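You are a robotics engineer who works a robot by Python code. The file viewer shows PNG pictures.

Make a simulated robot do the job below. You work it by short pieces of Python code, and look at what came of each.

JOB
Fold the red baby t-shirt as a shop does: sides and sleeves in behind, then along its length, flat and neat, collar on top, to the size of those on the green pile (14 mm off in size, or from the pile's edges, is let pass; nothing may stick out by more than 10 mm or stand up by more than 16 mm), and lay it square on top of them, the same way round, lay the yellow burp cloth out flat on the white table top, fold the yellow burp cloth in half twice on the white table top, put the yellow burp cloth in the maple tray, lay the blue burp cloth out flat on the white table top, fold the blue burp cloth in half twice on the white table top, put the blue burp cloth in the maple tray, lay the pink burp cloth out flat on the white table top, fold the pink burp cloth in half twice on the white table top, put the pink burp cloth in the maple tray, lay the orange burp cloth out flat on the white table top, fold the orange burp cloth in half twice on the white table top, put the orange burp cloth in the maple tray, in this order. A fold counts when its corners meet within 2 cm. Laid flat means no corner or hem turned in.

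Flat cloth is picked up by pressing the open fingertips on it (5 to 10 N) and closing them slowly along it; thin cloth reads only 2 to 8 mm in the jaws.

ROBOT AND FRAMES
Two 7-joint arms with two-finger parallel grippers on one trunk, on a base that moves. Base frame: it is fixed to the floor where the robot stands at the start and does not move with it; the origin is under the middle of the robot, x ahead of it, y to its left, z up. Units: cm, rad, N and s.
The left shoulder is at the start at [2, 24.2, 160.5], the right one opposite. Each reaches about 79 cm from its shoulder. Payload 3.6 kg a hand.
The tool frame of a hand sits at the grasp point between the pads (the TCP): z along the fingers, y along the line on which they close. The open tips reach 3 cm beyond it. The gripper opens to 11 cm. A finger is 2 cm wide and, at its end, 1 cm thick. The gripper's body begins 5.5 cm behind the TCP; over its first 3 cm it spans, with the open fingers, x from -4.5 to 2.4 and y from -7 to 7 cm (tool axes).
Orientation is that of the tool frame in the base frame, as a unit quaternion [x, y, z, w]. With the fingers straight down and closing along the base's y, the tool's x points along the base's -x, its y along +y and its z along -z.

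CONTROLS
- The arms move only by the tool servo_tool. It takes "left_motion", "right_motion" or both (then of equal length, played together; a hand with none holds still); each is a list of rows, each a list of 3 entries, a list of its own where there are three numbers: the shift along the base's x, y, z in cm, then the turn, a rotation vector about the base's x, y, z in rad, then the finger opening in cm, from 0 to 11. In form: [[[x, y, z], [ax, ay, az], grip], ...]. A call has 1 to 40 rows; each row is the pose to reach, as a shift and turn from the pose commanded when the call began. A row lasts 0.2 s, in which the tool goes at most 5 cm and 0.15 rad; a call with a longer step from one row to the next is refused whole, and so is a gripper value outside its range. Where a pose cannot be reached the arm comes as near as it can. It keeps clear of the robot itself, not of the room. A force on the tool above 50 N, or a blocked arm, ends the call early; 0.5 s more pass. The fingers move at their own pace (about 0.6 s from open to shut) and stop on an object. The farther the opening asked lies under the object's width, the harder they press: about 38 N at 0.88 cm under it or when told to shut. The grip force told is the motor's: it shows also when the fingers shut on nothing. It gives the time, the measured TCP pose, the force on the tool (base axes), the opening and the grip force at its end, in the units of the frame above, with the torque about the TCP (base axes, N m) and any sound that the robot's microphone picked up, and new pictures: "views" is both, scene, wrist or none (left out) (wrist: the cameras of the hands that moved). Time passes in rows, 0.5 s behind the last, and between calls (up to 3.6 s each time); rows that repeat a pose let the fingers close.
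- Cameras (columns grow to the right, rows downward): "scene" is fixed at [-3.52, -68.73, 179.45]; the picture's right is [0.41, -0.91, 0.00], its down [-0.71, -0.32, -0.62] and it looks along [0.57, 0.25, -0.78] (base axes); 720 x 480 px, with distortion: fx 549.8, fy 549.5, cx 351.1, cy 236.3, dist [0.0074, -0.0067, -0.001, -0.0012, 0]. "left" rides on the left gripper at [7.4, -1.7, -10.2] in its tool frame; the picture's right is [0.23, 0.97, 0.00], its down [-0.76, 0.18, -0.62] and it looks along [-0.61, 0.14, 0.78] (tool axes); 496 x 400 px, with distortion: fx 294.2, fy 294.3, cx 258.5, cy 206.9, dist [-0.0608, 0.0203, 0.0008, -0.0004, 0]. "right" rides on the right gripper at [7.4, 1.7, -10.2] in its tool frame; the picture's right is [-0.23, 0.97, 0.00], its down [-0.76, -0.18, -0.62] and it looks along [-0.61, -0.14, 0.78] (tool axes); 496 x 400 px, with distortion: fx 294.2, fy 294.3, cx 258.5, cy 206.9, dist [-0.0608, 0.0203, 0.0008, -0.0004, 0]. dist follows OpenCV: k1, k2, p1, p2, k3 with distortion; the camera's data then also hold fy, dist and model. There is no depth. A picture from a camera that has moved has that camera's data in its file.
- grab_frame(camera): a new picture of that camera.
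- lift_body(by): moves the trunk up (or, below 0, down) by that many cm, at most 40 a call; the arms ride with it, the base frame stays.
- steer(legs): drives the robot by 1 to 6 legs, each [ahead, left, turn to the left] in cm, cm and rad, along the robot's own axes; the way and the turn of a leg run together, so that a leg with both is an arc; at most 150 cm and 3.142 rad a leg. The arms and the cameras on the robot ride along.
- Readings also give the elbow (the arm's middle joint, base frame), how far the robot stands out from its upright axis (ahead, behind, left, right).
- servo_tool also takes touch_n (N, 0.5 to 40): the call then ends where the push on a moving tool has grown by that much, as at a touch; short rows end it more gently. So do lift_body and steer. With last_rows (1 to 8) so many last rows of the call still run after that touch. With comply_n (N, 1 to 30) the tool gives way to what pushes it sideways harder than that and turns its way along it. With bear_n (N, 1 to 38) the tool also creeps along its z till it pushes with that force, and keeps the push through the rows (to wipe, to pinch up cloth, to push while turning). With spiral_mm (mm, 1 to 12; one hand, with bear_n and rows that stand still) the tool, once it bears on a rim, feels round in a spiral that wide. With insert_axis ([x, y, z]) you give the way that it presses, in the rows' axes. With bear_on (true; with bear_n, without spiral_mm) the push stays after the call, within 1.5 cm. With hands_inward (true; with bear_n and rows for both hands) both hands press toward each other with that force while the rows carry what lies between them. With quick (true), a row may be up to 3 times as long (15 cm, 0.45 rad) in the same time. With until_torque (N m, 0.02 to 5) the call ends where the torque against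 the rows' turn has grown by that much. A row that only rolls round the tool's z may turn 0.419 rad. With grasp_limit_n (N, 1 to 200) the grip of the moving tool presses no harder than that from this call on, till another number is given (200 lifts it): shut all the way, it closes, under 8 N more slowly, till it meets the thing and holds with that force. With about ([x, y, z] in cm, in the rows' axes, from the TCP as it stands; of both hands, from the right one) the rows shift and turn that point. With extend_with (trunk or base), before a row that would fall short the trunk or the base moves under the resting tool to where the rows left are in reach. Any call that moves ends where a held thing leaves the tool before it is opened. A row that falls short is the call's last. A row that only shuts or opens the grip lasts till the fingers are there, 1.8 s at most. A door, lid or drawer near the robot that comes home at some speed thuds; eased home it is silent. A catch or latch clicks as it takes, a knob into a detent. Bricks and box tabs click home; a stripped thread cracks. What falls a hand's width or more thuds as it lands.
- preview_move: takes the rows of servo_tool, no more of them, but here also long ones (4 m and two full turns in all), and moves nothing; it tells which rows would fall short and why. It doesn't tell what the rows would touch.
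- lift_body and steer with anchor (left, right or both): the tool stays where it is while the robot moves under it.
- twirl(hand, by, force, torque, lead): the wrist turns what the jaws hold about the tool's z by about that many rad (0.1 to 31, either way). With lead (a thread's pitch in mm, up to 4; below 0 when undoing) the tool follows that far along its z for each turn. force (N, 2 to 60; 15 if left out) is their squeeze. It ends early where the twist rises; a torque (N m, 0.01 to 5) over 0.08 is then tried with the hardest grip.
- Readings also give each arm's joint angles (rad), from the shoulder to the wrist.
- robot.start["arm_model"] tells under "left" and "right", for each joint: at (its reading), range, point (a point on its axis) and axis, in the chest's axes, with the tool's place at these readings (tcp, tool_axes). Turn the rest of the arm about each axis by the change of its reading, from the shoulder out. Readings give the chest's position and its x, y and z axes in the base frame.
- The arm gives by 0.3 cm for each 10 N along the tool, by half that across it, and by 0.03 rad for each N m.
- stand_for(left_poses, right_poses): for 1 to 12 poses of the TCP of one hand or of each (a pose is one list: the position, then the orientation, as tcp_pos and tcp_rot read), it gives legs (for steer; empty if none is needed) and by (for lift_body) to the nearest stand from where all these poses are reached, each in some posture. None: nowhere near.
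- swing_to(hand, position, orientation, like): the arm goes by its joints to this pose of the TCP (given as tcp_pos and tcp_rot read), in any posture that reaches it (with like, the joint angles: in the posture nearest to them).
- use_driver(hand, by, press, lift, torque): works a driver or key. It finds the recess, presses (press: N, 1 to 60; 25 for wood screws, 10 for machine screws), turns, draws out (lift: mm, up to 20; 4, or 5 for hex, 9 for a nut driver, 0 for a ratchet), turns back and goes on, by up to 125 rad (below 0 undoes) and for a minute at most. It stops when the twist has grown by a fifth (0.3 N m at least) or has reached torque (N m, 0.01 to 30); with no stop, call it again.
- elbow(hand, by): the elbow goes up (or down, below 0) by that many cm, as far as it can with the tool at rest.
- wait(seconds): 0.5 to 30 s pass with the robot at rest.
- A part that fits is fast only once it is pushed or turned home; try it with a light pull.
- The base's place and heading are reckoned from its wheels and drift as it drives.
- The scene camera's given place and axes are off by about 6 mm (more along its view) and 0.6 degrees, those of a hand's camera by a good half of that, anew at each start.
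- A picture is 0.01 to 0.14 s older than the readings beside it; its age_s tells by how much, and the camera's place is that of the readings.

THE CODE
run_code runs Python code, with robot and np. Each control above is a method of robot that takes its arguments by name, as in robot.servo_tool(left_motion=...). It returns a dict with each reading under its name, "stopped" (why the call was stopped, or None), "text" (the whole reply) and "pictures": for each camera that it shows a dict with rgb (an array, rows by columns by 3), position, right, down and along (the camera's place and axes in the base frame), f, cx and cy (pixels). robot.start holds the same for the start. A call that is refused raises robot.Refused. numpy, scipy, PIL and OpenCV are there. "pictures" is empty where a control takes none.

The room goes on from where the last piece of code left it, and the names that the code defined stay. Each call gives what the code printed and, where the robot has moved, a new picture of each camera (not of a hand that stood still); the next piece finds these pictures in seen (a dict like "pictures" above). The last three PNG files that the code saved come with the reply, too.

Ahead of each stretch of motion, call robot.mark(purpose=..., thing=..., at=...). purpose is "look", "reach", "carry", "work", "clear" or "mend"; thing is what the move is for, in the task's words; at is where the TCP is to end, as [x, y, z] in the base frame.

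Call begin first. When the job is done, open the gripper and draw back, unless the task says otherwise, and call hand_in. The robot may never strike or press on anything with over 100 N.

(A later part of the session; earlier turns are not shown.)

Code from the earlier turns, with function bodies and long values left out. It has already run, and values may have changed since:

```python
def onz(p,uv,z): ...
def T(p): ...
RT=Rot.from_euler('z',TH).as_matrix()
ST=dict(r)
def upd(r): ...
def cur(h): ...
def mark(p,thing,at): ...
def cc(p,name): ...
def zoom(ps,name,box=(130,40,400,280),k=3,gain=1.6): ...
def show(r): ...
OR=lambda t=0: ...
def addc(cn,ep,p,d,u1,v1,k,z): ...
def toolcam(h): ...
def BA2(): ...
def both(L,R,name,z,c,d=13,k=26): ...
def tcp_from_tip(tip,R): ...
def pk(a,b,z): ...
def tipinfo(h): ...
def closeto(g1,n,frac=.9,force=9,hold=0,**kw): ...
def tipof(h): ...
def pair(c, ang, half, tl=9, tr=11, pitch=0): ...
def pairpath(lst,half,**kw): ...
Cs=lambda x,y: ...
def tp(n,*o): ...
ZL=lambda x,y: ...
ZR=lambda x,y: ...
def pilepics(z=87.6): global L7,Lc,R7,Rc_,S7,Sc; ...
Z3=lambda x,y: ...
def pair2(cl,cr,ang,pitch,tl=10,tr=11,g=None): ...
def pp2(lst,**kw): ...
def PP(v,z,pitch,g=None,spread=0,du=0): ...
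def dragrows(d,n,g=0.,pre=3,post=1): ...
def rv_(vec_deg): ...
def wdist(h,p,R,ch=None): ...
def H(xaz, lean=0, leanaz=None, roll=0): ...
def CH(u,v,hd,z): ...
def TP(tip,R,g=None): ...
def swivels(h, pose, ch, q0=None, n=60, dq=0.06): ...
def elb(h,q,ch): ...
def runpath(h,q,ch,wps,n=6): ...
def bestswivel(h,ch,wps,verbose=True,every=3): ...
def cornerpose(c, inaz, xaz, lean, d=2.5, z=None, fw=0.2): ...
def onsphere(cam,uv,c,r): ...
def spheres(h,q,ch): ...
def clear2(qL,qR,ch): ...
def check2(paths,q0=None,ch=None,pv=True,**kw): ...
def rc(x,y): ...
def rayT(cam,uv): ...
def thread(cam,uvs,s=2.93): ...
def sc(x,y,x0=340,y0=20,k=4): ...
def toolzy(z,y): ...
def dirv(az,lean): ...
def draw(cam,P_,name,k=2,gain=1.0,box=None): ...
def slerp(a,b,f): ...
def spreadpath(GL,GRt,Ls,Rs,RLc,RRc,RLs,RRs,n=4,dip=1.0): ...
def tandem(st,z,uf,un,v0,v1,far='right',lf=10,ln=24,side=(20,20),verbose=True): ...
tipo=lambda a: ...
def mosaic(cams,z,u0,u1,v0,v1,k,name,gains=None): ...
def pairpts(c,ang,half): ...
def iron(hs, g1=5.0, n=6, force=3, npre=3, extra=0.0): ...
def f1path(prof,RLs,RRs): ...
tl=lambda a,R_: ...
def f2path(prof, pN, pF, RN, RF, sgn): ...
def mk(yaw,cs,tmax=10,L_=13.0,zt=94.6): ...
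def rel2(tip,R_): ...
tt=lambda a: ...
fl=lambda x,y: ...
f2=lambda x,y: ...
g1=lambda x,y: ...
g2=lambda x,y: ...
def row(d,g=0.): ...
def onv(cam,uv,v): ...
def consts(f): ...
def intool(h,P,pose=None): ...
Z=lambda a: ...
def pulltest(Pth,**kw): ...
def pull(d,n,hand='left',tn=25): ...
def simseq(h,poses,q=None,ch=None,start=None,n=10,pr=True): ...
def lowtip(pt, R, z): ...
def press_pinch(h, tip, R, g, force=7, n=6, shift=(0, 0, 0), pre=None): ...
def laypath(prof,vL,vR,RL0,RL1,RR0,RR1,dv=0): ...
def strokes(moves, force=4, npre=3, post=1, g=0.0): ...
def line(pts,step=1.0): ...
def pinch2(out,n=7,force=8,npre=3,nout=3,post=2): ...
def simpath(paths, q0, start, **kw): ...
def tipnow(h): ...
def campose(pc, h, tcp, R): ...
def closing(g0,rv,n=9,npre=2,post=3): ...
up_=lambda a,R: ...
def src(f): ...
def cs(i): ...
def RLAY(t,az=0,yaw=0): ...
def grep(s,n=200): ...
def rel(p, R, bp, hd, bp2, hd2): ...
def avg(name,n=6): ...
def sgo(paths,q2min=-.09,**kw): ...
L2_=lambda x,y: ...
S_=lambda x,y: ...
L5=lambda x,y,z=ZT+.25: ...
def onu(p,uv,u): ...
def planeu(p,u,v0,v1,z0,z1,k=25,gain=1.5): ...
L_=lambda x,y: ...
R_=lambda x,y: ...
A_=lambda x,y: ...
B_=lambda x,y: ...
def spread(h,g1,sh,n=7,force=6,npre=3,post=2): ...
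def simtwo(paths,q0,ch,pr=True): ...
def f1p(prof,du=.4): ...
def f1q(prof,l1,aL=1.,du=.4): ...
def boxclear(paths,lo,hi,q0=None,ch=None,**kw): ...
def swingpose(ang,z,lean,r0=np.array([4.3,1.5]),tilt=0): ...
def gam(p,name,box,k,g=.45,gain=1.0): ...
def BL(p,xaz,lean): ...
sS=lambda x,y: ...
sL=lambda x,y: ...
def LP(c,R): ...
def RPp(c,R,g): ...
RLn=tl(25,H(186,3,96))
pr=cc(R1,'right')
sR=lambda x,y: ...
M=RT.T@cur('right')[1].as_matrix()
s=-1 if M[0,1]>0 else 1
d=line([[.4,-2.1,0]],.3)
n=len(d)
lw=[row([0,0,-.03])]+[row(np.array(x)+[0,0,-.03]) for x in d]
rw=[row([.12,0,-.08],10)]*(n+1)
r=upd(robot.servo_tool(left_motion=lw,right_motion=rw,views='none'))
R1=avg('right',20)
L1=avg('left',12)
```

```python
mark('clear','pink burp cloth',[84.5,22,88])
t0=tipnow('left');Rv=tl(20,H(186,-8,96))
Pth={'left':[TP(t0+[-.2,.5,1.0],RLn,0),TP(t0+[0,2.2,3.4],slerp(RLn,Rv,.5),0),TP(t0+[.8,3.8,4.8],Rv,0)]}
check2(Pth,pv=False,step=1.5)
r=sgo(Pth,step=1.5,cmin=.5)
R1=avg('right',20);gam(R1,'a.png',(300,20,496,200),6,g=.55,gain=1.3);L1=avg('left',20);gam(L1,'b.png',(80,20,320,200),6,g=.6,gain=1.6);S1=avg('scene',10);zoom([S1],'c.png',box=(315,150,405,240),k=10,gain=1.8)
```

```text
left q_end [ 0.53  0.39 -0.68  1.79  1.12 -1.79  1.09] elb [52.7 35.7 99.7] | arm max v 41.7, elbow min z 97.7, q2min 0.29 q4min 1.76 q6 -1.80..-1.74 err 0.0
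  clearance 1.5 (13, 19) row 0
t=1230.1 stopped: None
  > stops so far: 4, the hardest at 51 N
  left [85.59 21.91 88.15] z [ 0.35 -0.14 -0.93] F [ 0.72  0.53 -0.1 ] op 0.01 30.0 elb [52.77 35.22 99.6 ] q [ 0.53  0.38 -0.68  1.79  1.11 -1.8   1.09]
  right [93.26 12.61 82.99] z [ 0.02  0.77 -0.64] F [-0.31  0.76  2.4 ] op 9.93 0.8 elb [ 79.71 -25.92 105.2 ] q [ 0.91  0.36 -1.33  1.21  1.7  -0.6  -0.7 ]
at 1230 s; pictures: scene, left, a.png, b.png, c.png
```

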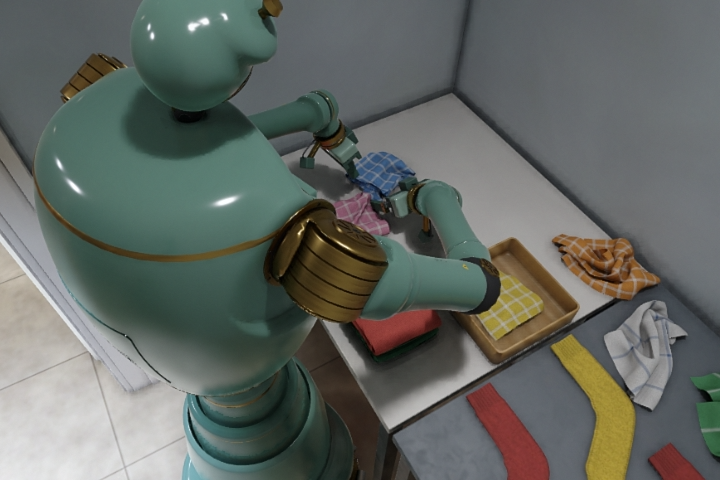

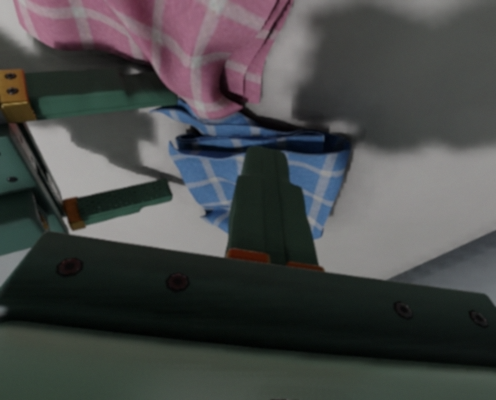

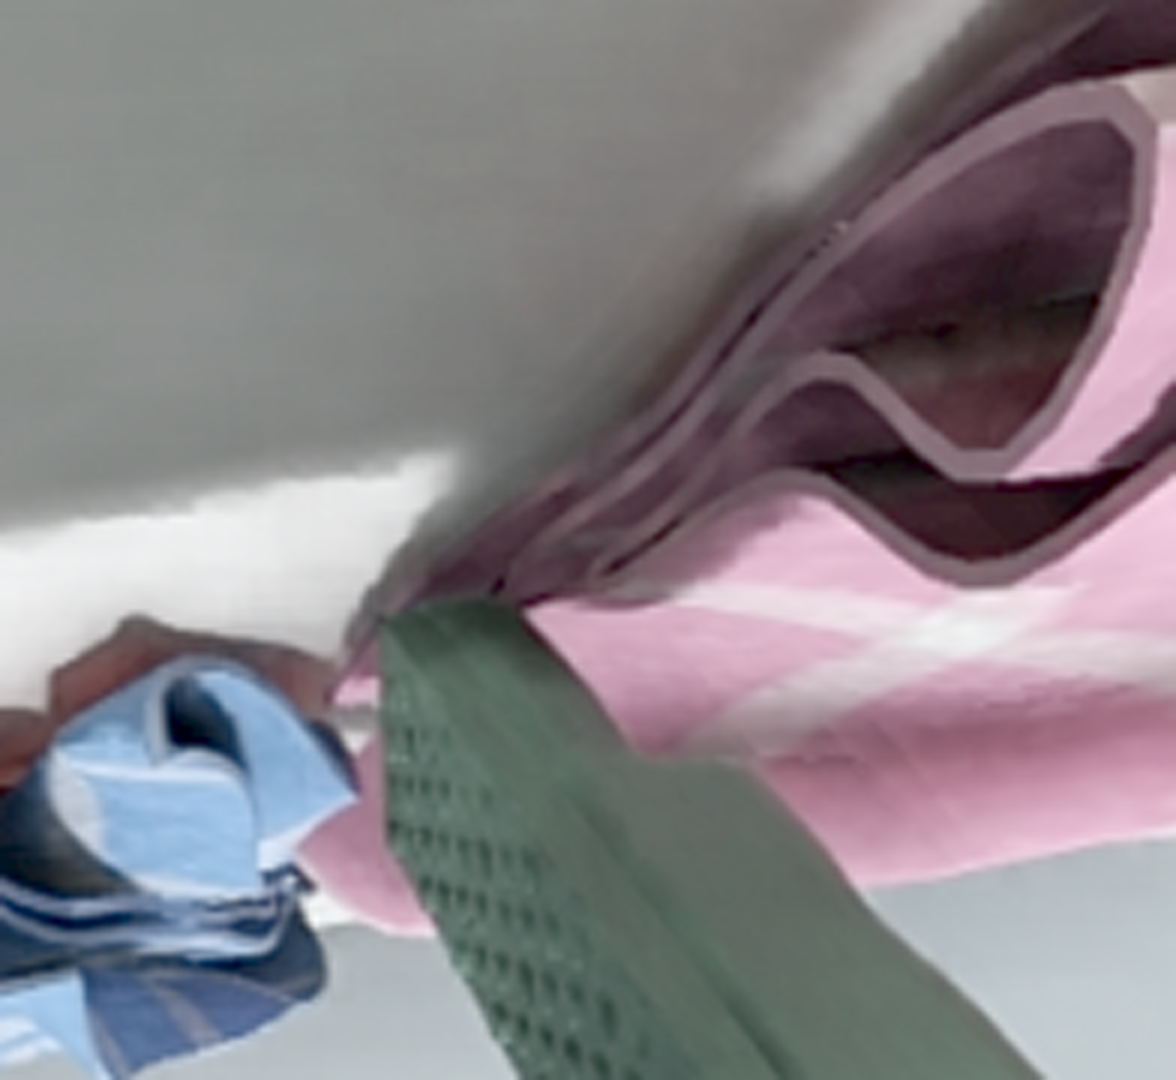

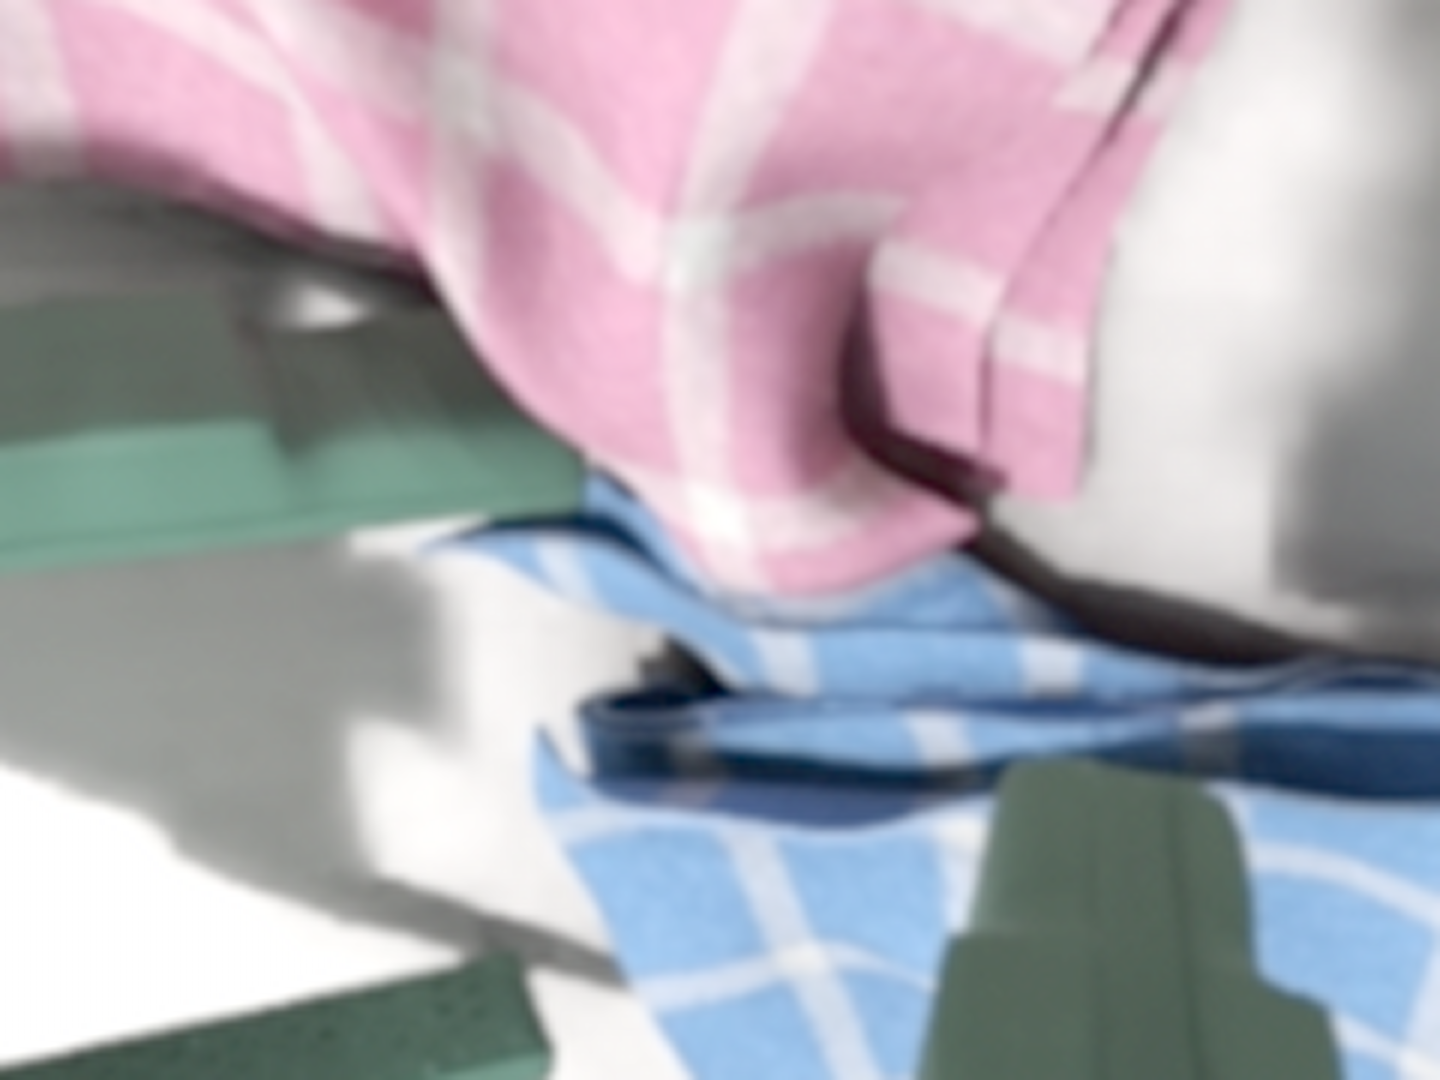

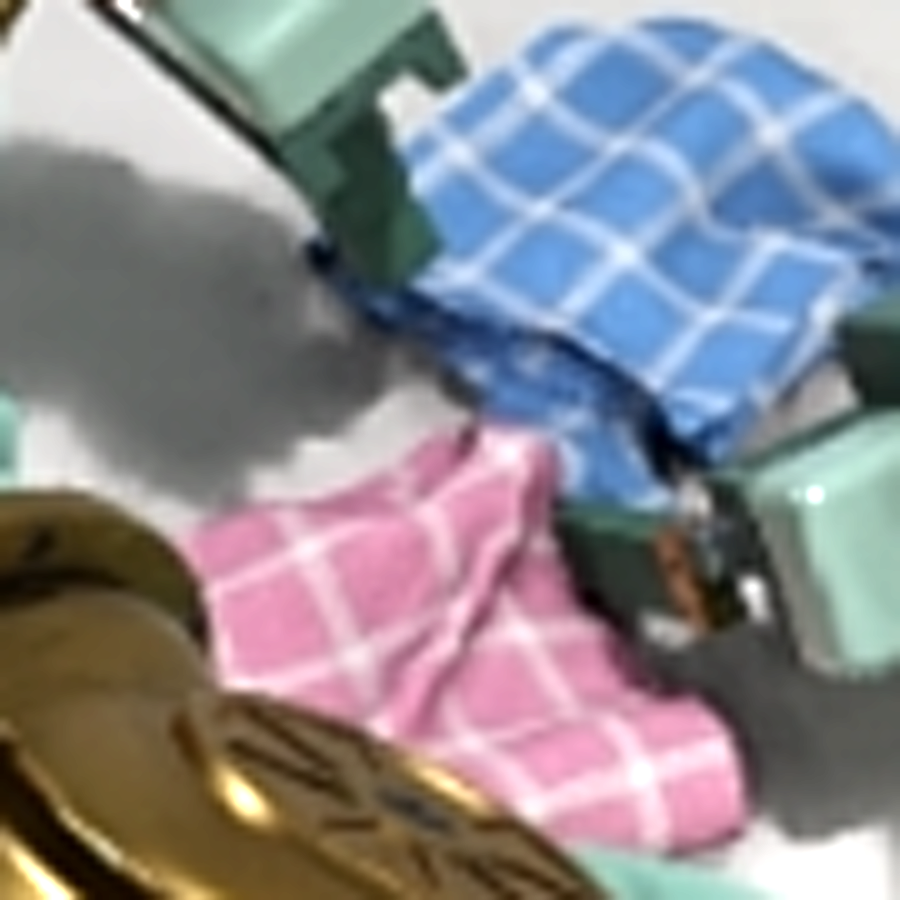

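```python
ps,pl,pr=cc(S1,'scene'),cc(L1,'left'),cc(R1,'right')
sL=lambda x,y:(80+x/6,20+y/6);sR=lambda x,y:(300+x/6,20+y/6);sS=lambda x,y:(315+x/10,150+y/10)
for n,uv,z in[('inner R',sL(1078,497),80.2),('inner L',sL(975,460),80.6),('top tip',sL(978,522),81),('top tip',sL(978,522),81.5),('R hem',sL(1230,0),80.3)]: print(n,T(onz(pl,uv,z)).round(2))
tp('last X',(pl,sL(725,525)),(ps,sS(520,450)))
tp('top tip',(pl,sL(978,522)),(ps,sS(478,420)))
for z in(80.15,80.3,80.5): print('bottom corner',T(onz(pr,sR(335,700),z)).round(2))
```

```text
inner R [87.1  20.43 80.2 ]
inner L [86.82 19.33 80.6 ]
top tip [87.22 19.56 81.  ]
top tip [86.8 19.6 81.5]
R hem [81.87 20.28 80.3 ]
last X [87.32 17.25 82.11] [0.1, 0.1]
top tip [87.49 19.56 80.74] [0.05, 0.05]
bottom corner [87.93 17.65 80.15]
bottom corner [88.08 16.94 80.3 ]
bottom corner [88.27 16.   80.5 ]
at 1230 s; pictures: none, as the robot has not moved
```

```python
mark('mend','pink burp cloth',[84.8,20.3,83.4])
pR=T(ST['right_tcp_pos']);RR_=cur('right')[1];tR=tipnow('right')
cN=np.array([85.2,19.55,80.25])
Pth={'left':[LP(cN+[0,.9,2.2],slerp(cur('left')[1],RLn,.6)),LP(cN+[0,.1,.9],RLn),LP(cN+[0,0,.25],RLn)],
     'right':[TP(tR+[.15,0,.55],RR_,10),TP(tR+[.33,.5,.55],RR_,10),TP(tR+[.33,.55,.22],RR_,10)]}
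check2(Pth,pv=False,step=1.2)
r=sgo(Pth,step=1.2,cmin=.5)
R1=avg('right',20);gam(R1,'a.png',(330,70,450,170),10,g=.5,gain=1.4);L1=avg('left',20);gam(L1,'b.png',(140,70,340,220),7,g=.55,gain=1.6)
```

```text
left q_end [ 0.45  0.32 -0.8   1.75  0.74 -1.7   1.17] elb [51.4 32.9 97.9] | arm max v 41.3, elbow min z 97.9, q2min 0.32 q4min 1.75 q6 -1.79..-1.70 err 0.0
  right q_end [ 0.91  0.34 -1.33  1.18  1.71 -0.61 -0.71] elb [ 79.9 -25.2 105.3] | arm max v 16.7, elbow min z 105.3, q2min 0.34 q4min 1.18 q6 -0.61..-0.60 err 0.0
  clearance 2.7 (13, 19) row 6
t=1231.8 stopped: None
  > stops so far: 4, the hardest at 51 N
  left [84.6  20.54 83.61] z [ 0.42  0.05 -0.91] F [-0.06  0.58 -0.2 ] op 0.01 29.5 elb [51.19 33.03 97.76] q [ 0.45  0.33 -0.8   1.76  0.74 -1.7   1.17]
  right [93.44 13.26 83.21] z [ 0.03  0.77 -0.64] F [-0.18 -0.26 -1.1 ] op 9.94 0.0 elb [ 79.89 -25.22 105.18] q [ 0.92  0.34 -1.33  1.19  1.69 -0.61 -0.69]
at 1232 s; pictures: scene, right, left, a.png, b.png
```

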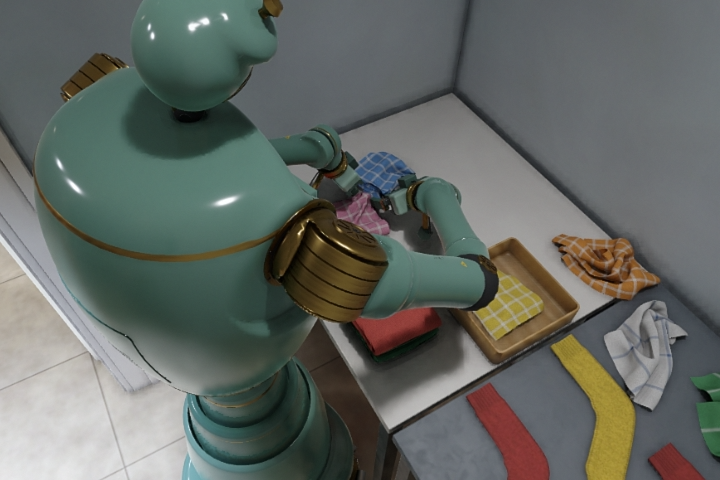

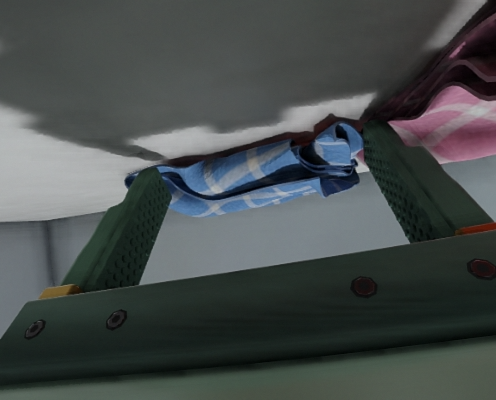

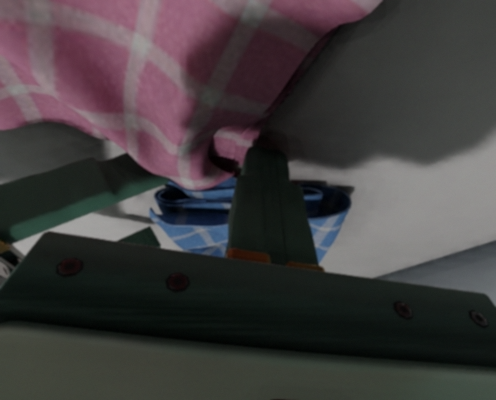

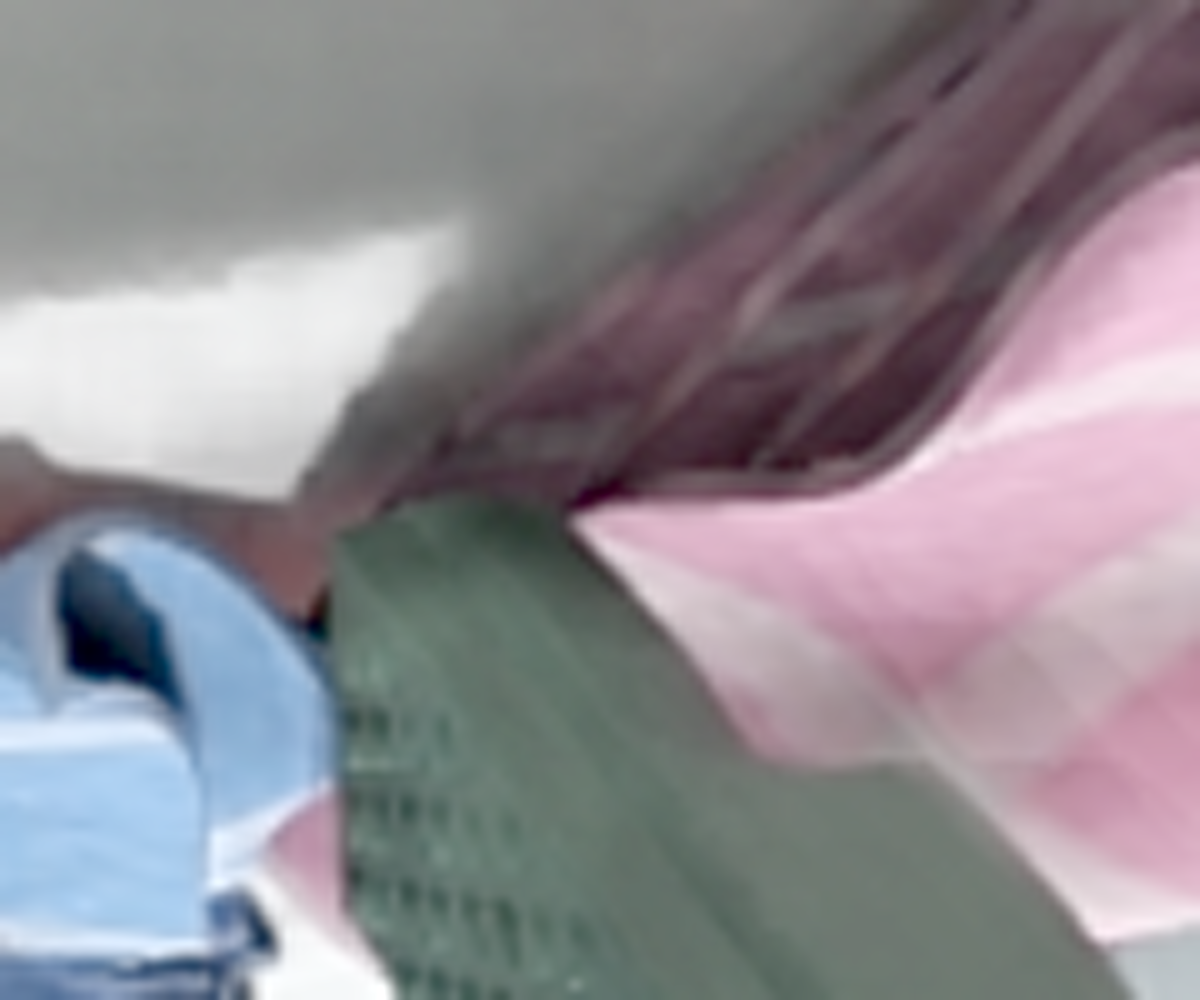

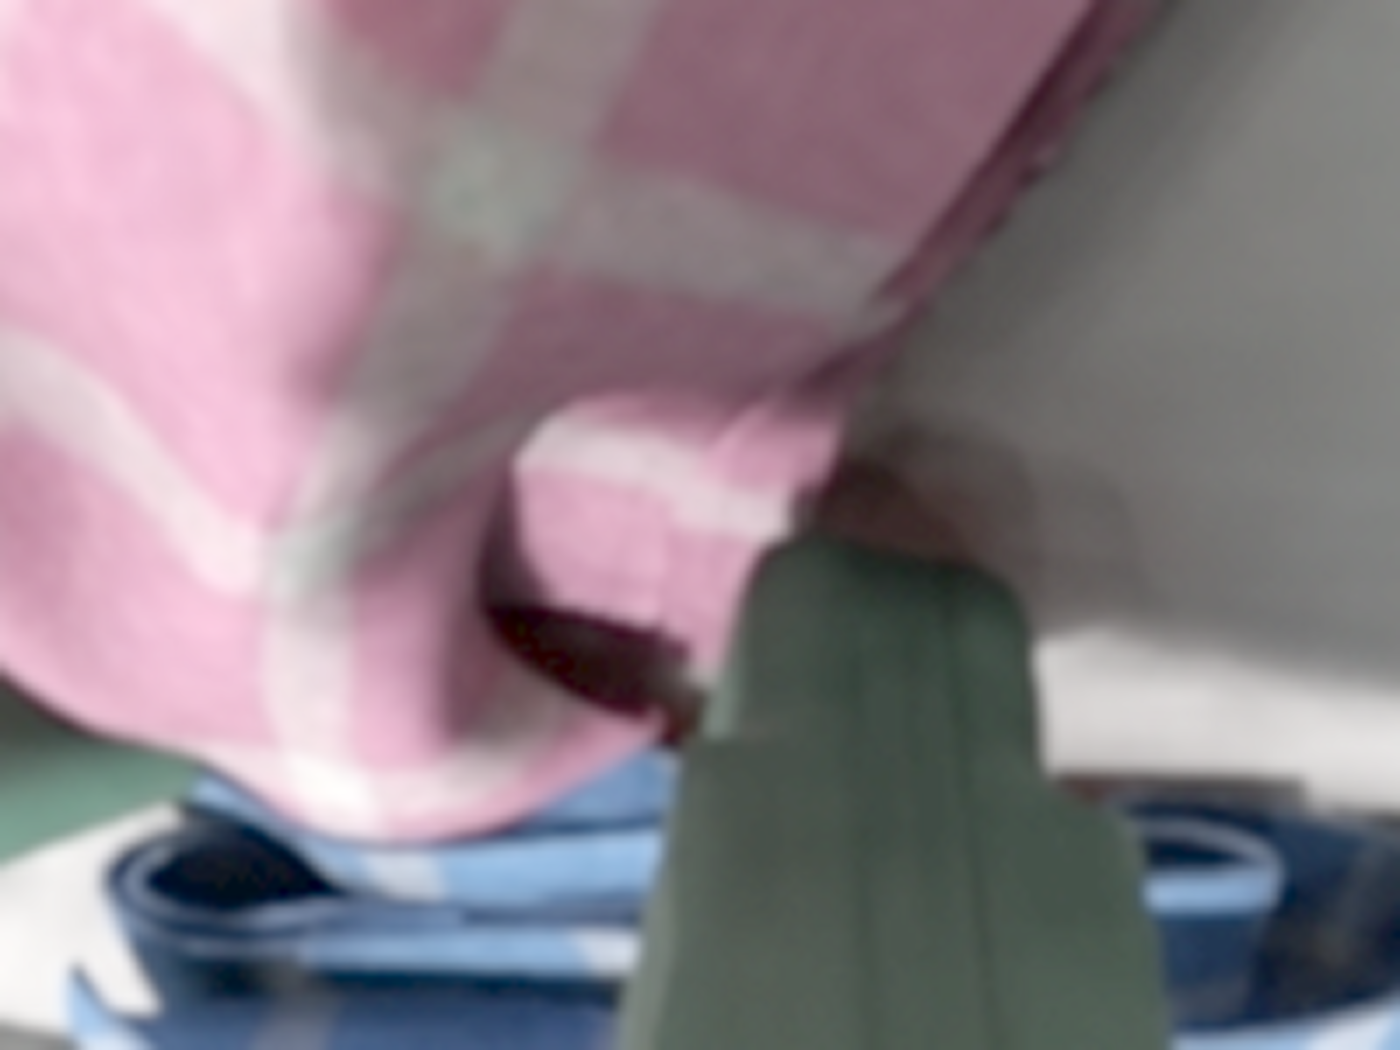

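```python
mark('work','pink burp cloth',[84.9,18.2,83.3])
r=upd(robot.servo_tool(left_motion=[row([0,-.5,.05]),row([0,-.55,-.25]),row([0,-.55,-.28])],right_motion=[row([0,0,-.2],10),row([0,0,-.36],10),row([0,0,-.42],10)],views='none'));print(T(r['right_force']).round(1),T(r['left_force']).round(1))
rw=[row([0,0,0])]*2+[row(d) for d in line([[.3,-1.8,0]],.3)]
r=upd(robot.servo_tool(left_motion=rw,bear_n=4,views='none'));show(r)
R1=avg('right',20);gam(R1,'a.png',(300,20,496,200),6,g=.5,gain=1.4);L1=avg('left',20);gam(L1,'b.png',(140,70,340,220),7,g=.55,gain=1.6)
```

```text
[ 0.2 -0.8  4.8] [0.1 1.  0.5]
t=1235.0 stopped: None
  > stops so far: 4, the hardest at 51 N
  left [85.04 18.12 83.31] z [ 0.42  0.05 -0.9 ] F [-0.22  0.46  4.4 ] op 0.01 29.6 elb [51.96 30.97 97.6 ] q [ 0.45  0.27 -0.83  1.73  0.69 -1.71  1.19]
  right [93.5  13.27 82.92] z [ 0.02  0.77 -0.64] F [ 0.81 -1.27  4.6 ] op 9.94 0.1 elb [ 79.93 -24.84 105.27] q [ 0.91  0.33 -1.32  1.17  1.72 -0.61 -0.72]
at 1235 s; pictures: scene, left, a.png, b.png
```

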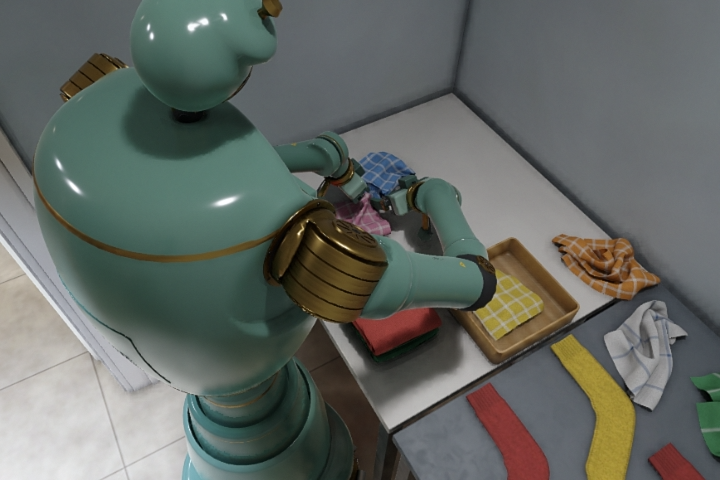

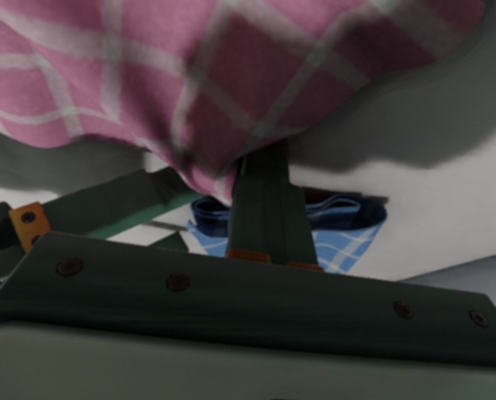

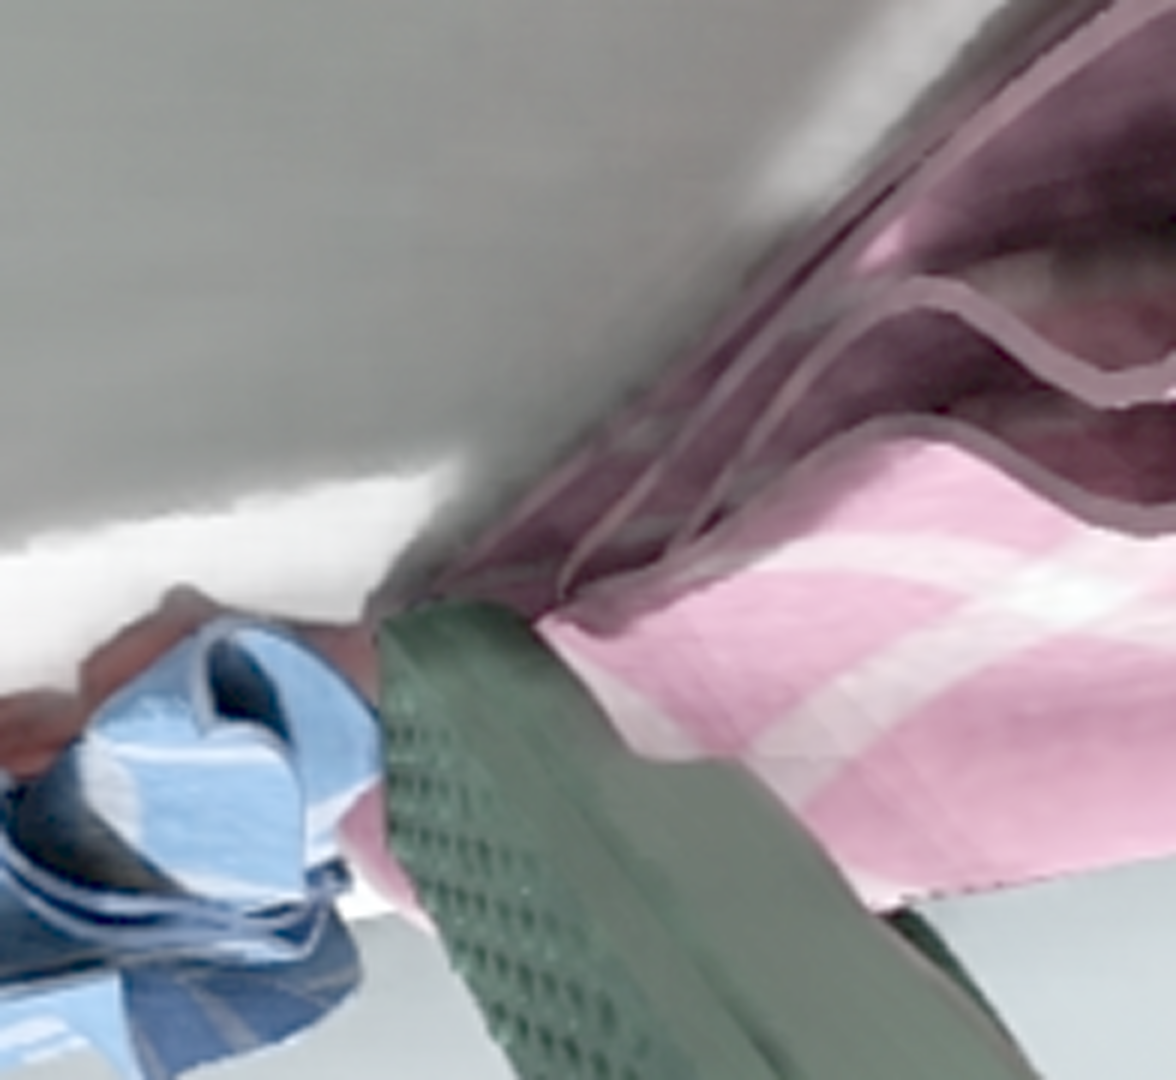

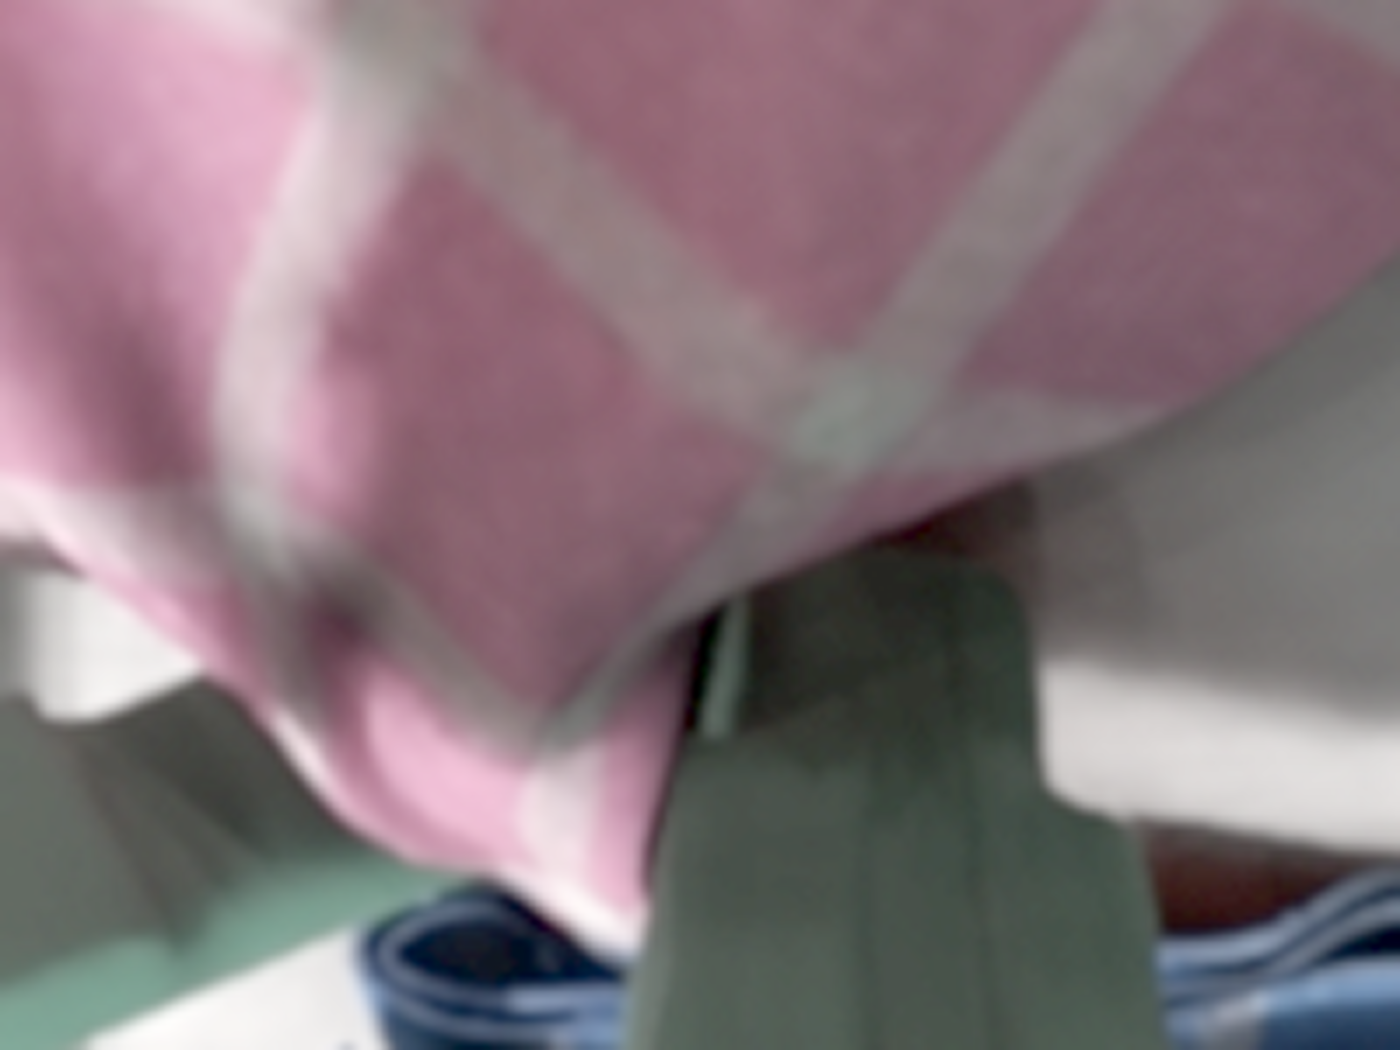

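```python
pr=cc(R1,'right');sR=lambda x,y:(300+x/6,20+y/6)
for n,uv,z in[('R stripe',sR(582,562),80.5),('R stripe',sR(790,300),80.5),('bottom stripe',sR(450,580),80.2),('bottom stripe',sR(615,432),80.2)]: print(n,T(onz(pr,uv,z)).round(2))
mark('clear','pink burp cloth',[85.5,21.5,88])
t0=tipnow('left')
Pth={'left':[TP(t0+[-.1,.25,.9],RLn,0),TP(t0+[0,1.6,3.2],slerp(RLn,Rv,.5),0),TP(t0+[.4,3.0,4.6],Rv,0)]}
r=sgo(Pth,step=1.5,cmin=.3)
R1=avg('right',20);gam(R1,'a.png',(300,20,496,200),6,g=.55,gain=1.3);L1=avg('left',20);gam(L1,'b.png',(80,20,320,200),6,g=.6,gain=1.6);S1=avg('scene',10);zoom([S1],'c.png',box=(315,150,405,240),k=10,gain=1.8)
```

```text
R stripe [87.56 13.17 80.5 ]
R stripe [87.84  9.33 80.5 ]
bottom stripe [88.13 14.18 80.2 ]
bottom stripe [87.81 11.6  80.2 ]
t=1236.8 stopped: None
  > stops so far: 4, the hardest at 51 N
  left [85.74 21.6  87.88] z [ 0.35 -0.13 -0.93] F [ 0.04  0.28 -0.8 ] op 0.01 29.4 elb [52.76 34.38 99.4 ] q [ 0.51  0.34 -0.66  1.78  1.09 -1.81  1.08]
  right [93.51 13.27 82.92] z [ 0.02  0.77 -0.64] F [-0.41 -1.3   4.1 ] op 9.94 0.1 elb [ 79.93 -24.84 105.27] q [ 0.91  0.33 -1.32  1.17  1.72 -0.61 -0.72]
at 1237 s; pictures: scene, left, a.png, b.png, c.png
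```

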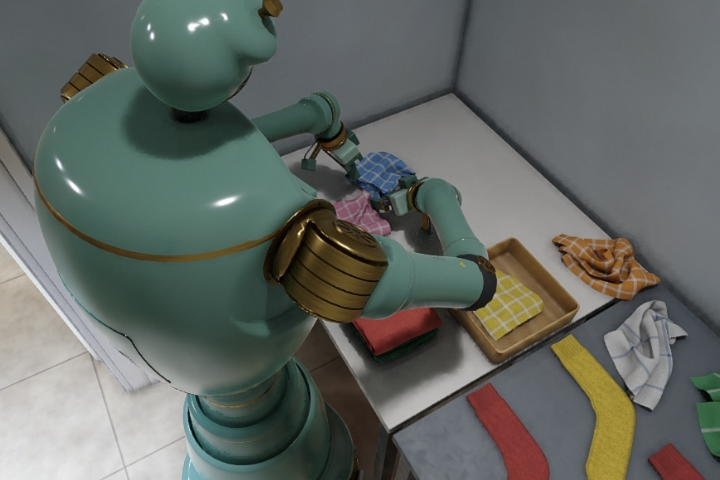

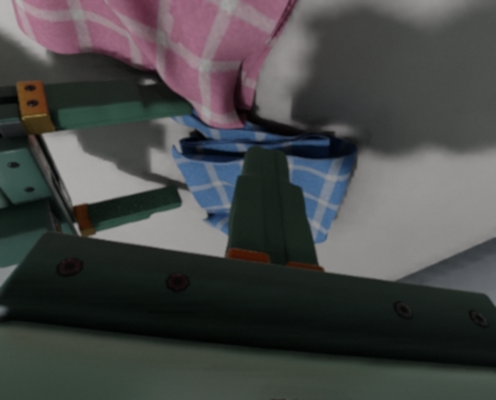

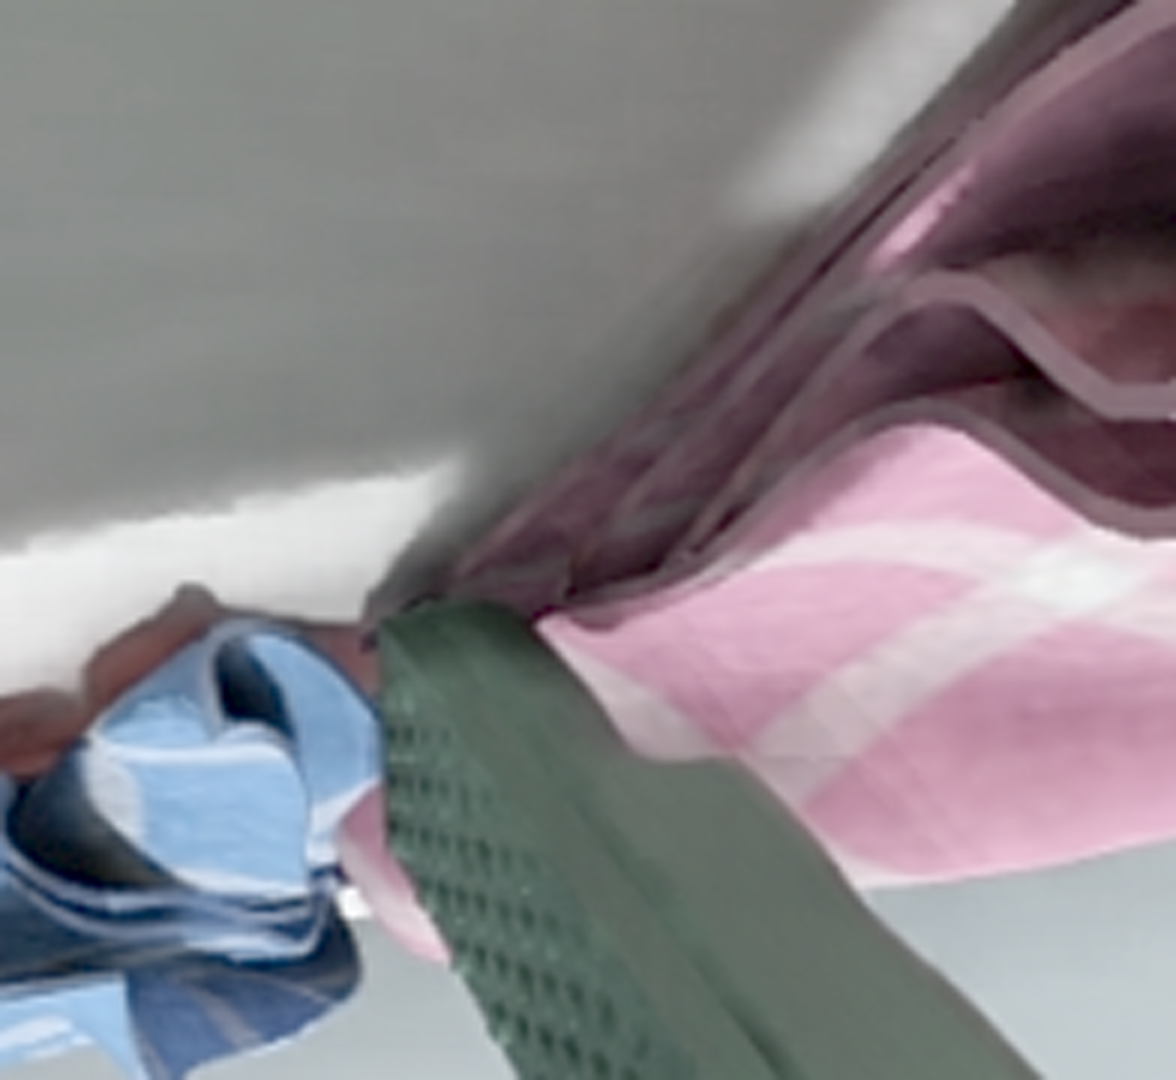

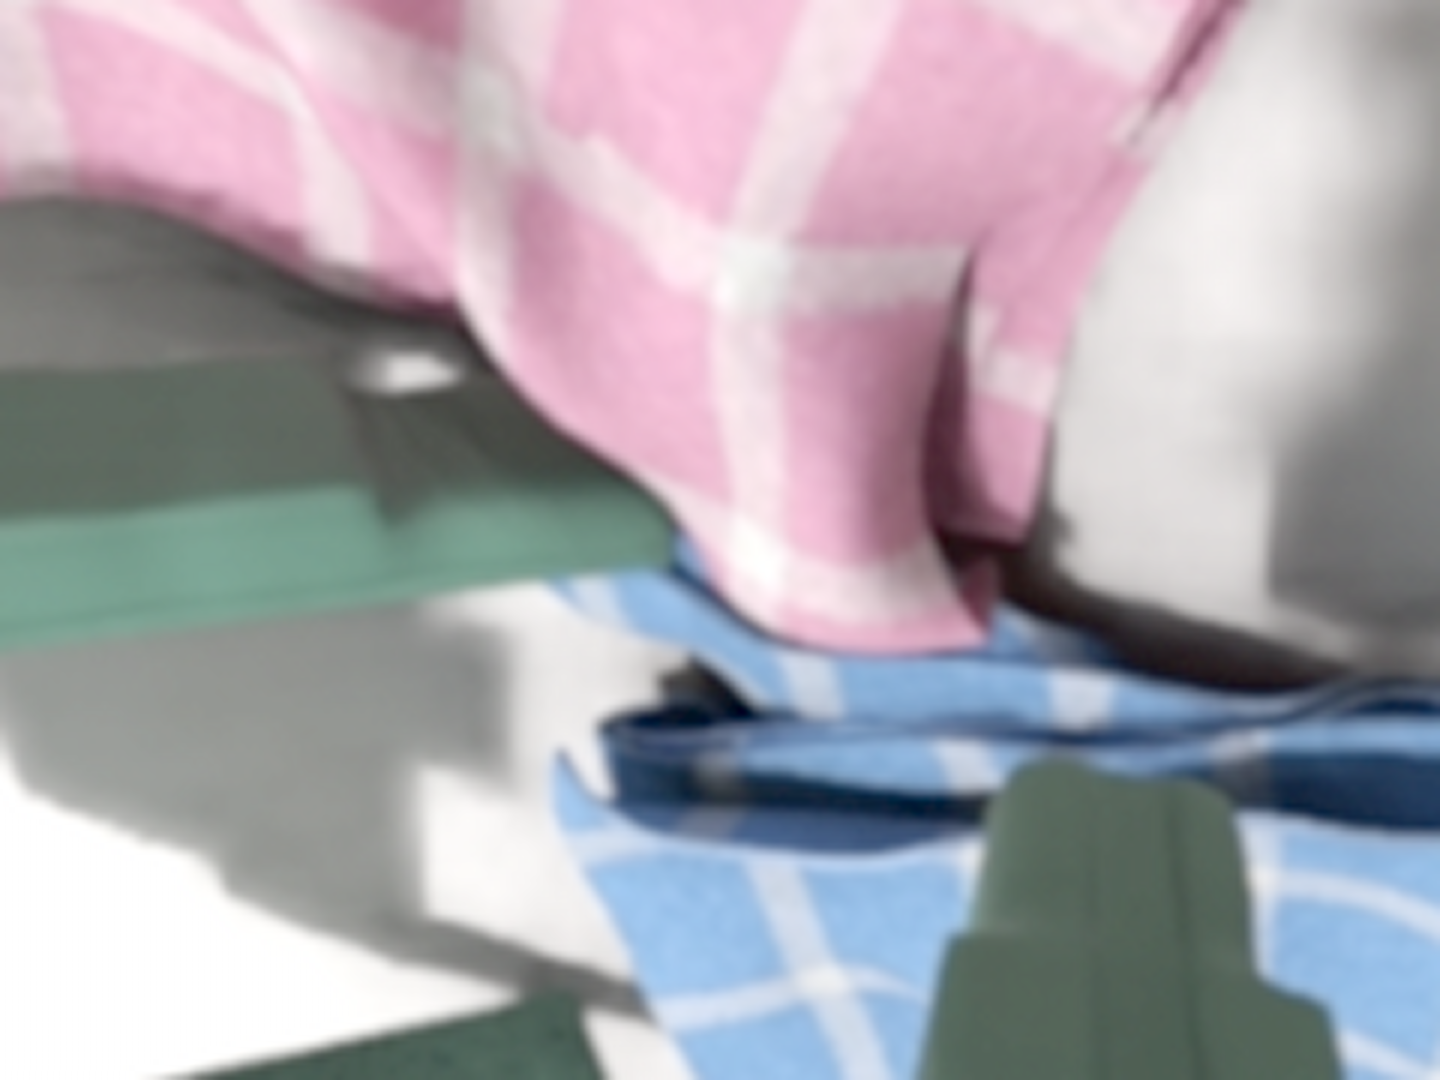

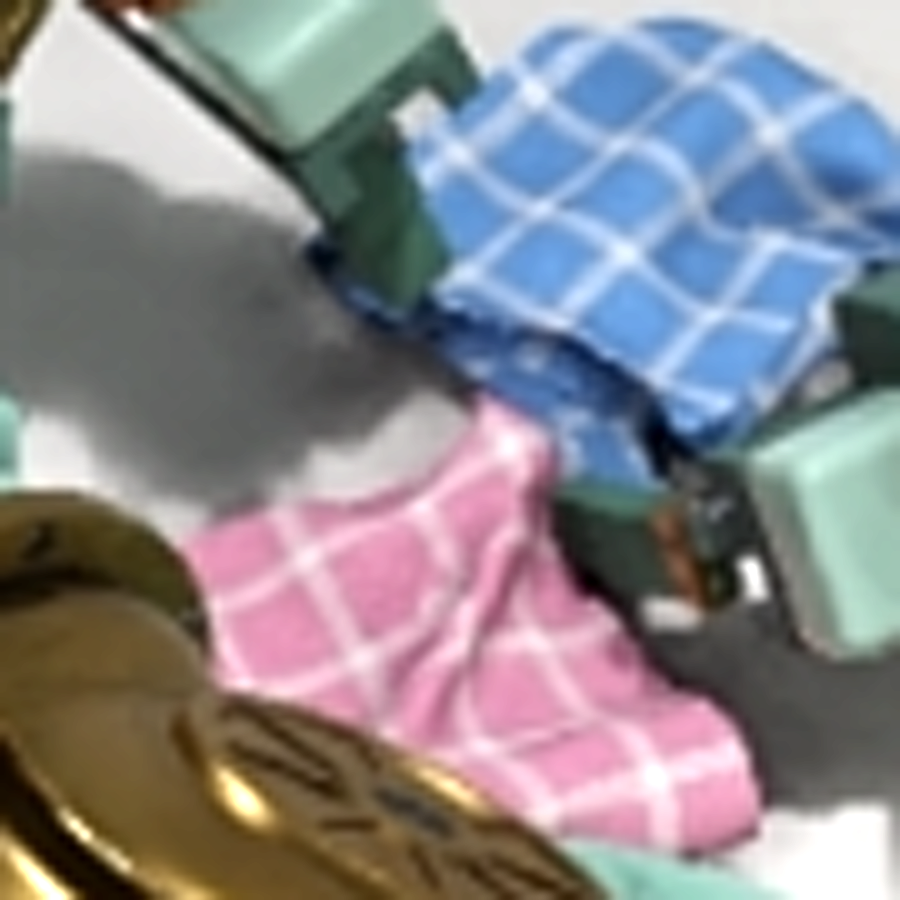

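```python
ps,pl,pr=cc(S1,'scene'),cc(L1,'left'),cc(R1,'right')
sL=lambda x,y:(80+x/6,20+y/6);sR=lambda x,y:(300+x/6,20+y/6);sS=lambda x,y:(315+x/10,150+y/10)
for n,uv,z in[('inner R',sL(1025,540),80.2),('inner R',sL(1025,540),80.6),('R shadow',sL(1068,540),79.95),('inner L',sL(975,530),80.9),('top tip',sL(998,570),81),('top tip',sL(998,570),81.5)]: print(n,T(onz(pl,uv,z)).round(2))
tp('last X',(pl,sL(760,565)),(ps,sS(512,450)))
tp('top bend',(pl,sL(985,640)),(ps,sS(490,398)))
L2=avg('left',40);gam(L2,'a.png',(200,60,290,140),14,g=.5,gain=1.5)
```

```text
inner R [87.84 19.55 80.2 ]
inner R [87.51 19.56 80.6 ]
R shadow [87.83 19.97 79.95]
inner L [87.37 19.06 80.9 ]
top tip [87.67 19.41 81.  ]
top tip [87.24 19.44 81.5 ]
last X [87.17 17.25 82.38] [0.24, 0.24]
top bend [87.87 19.49 81.63] [0.14, 0.14]
at 1237 s; pictures: a.png
```

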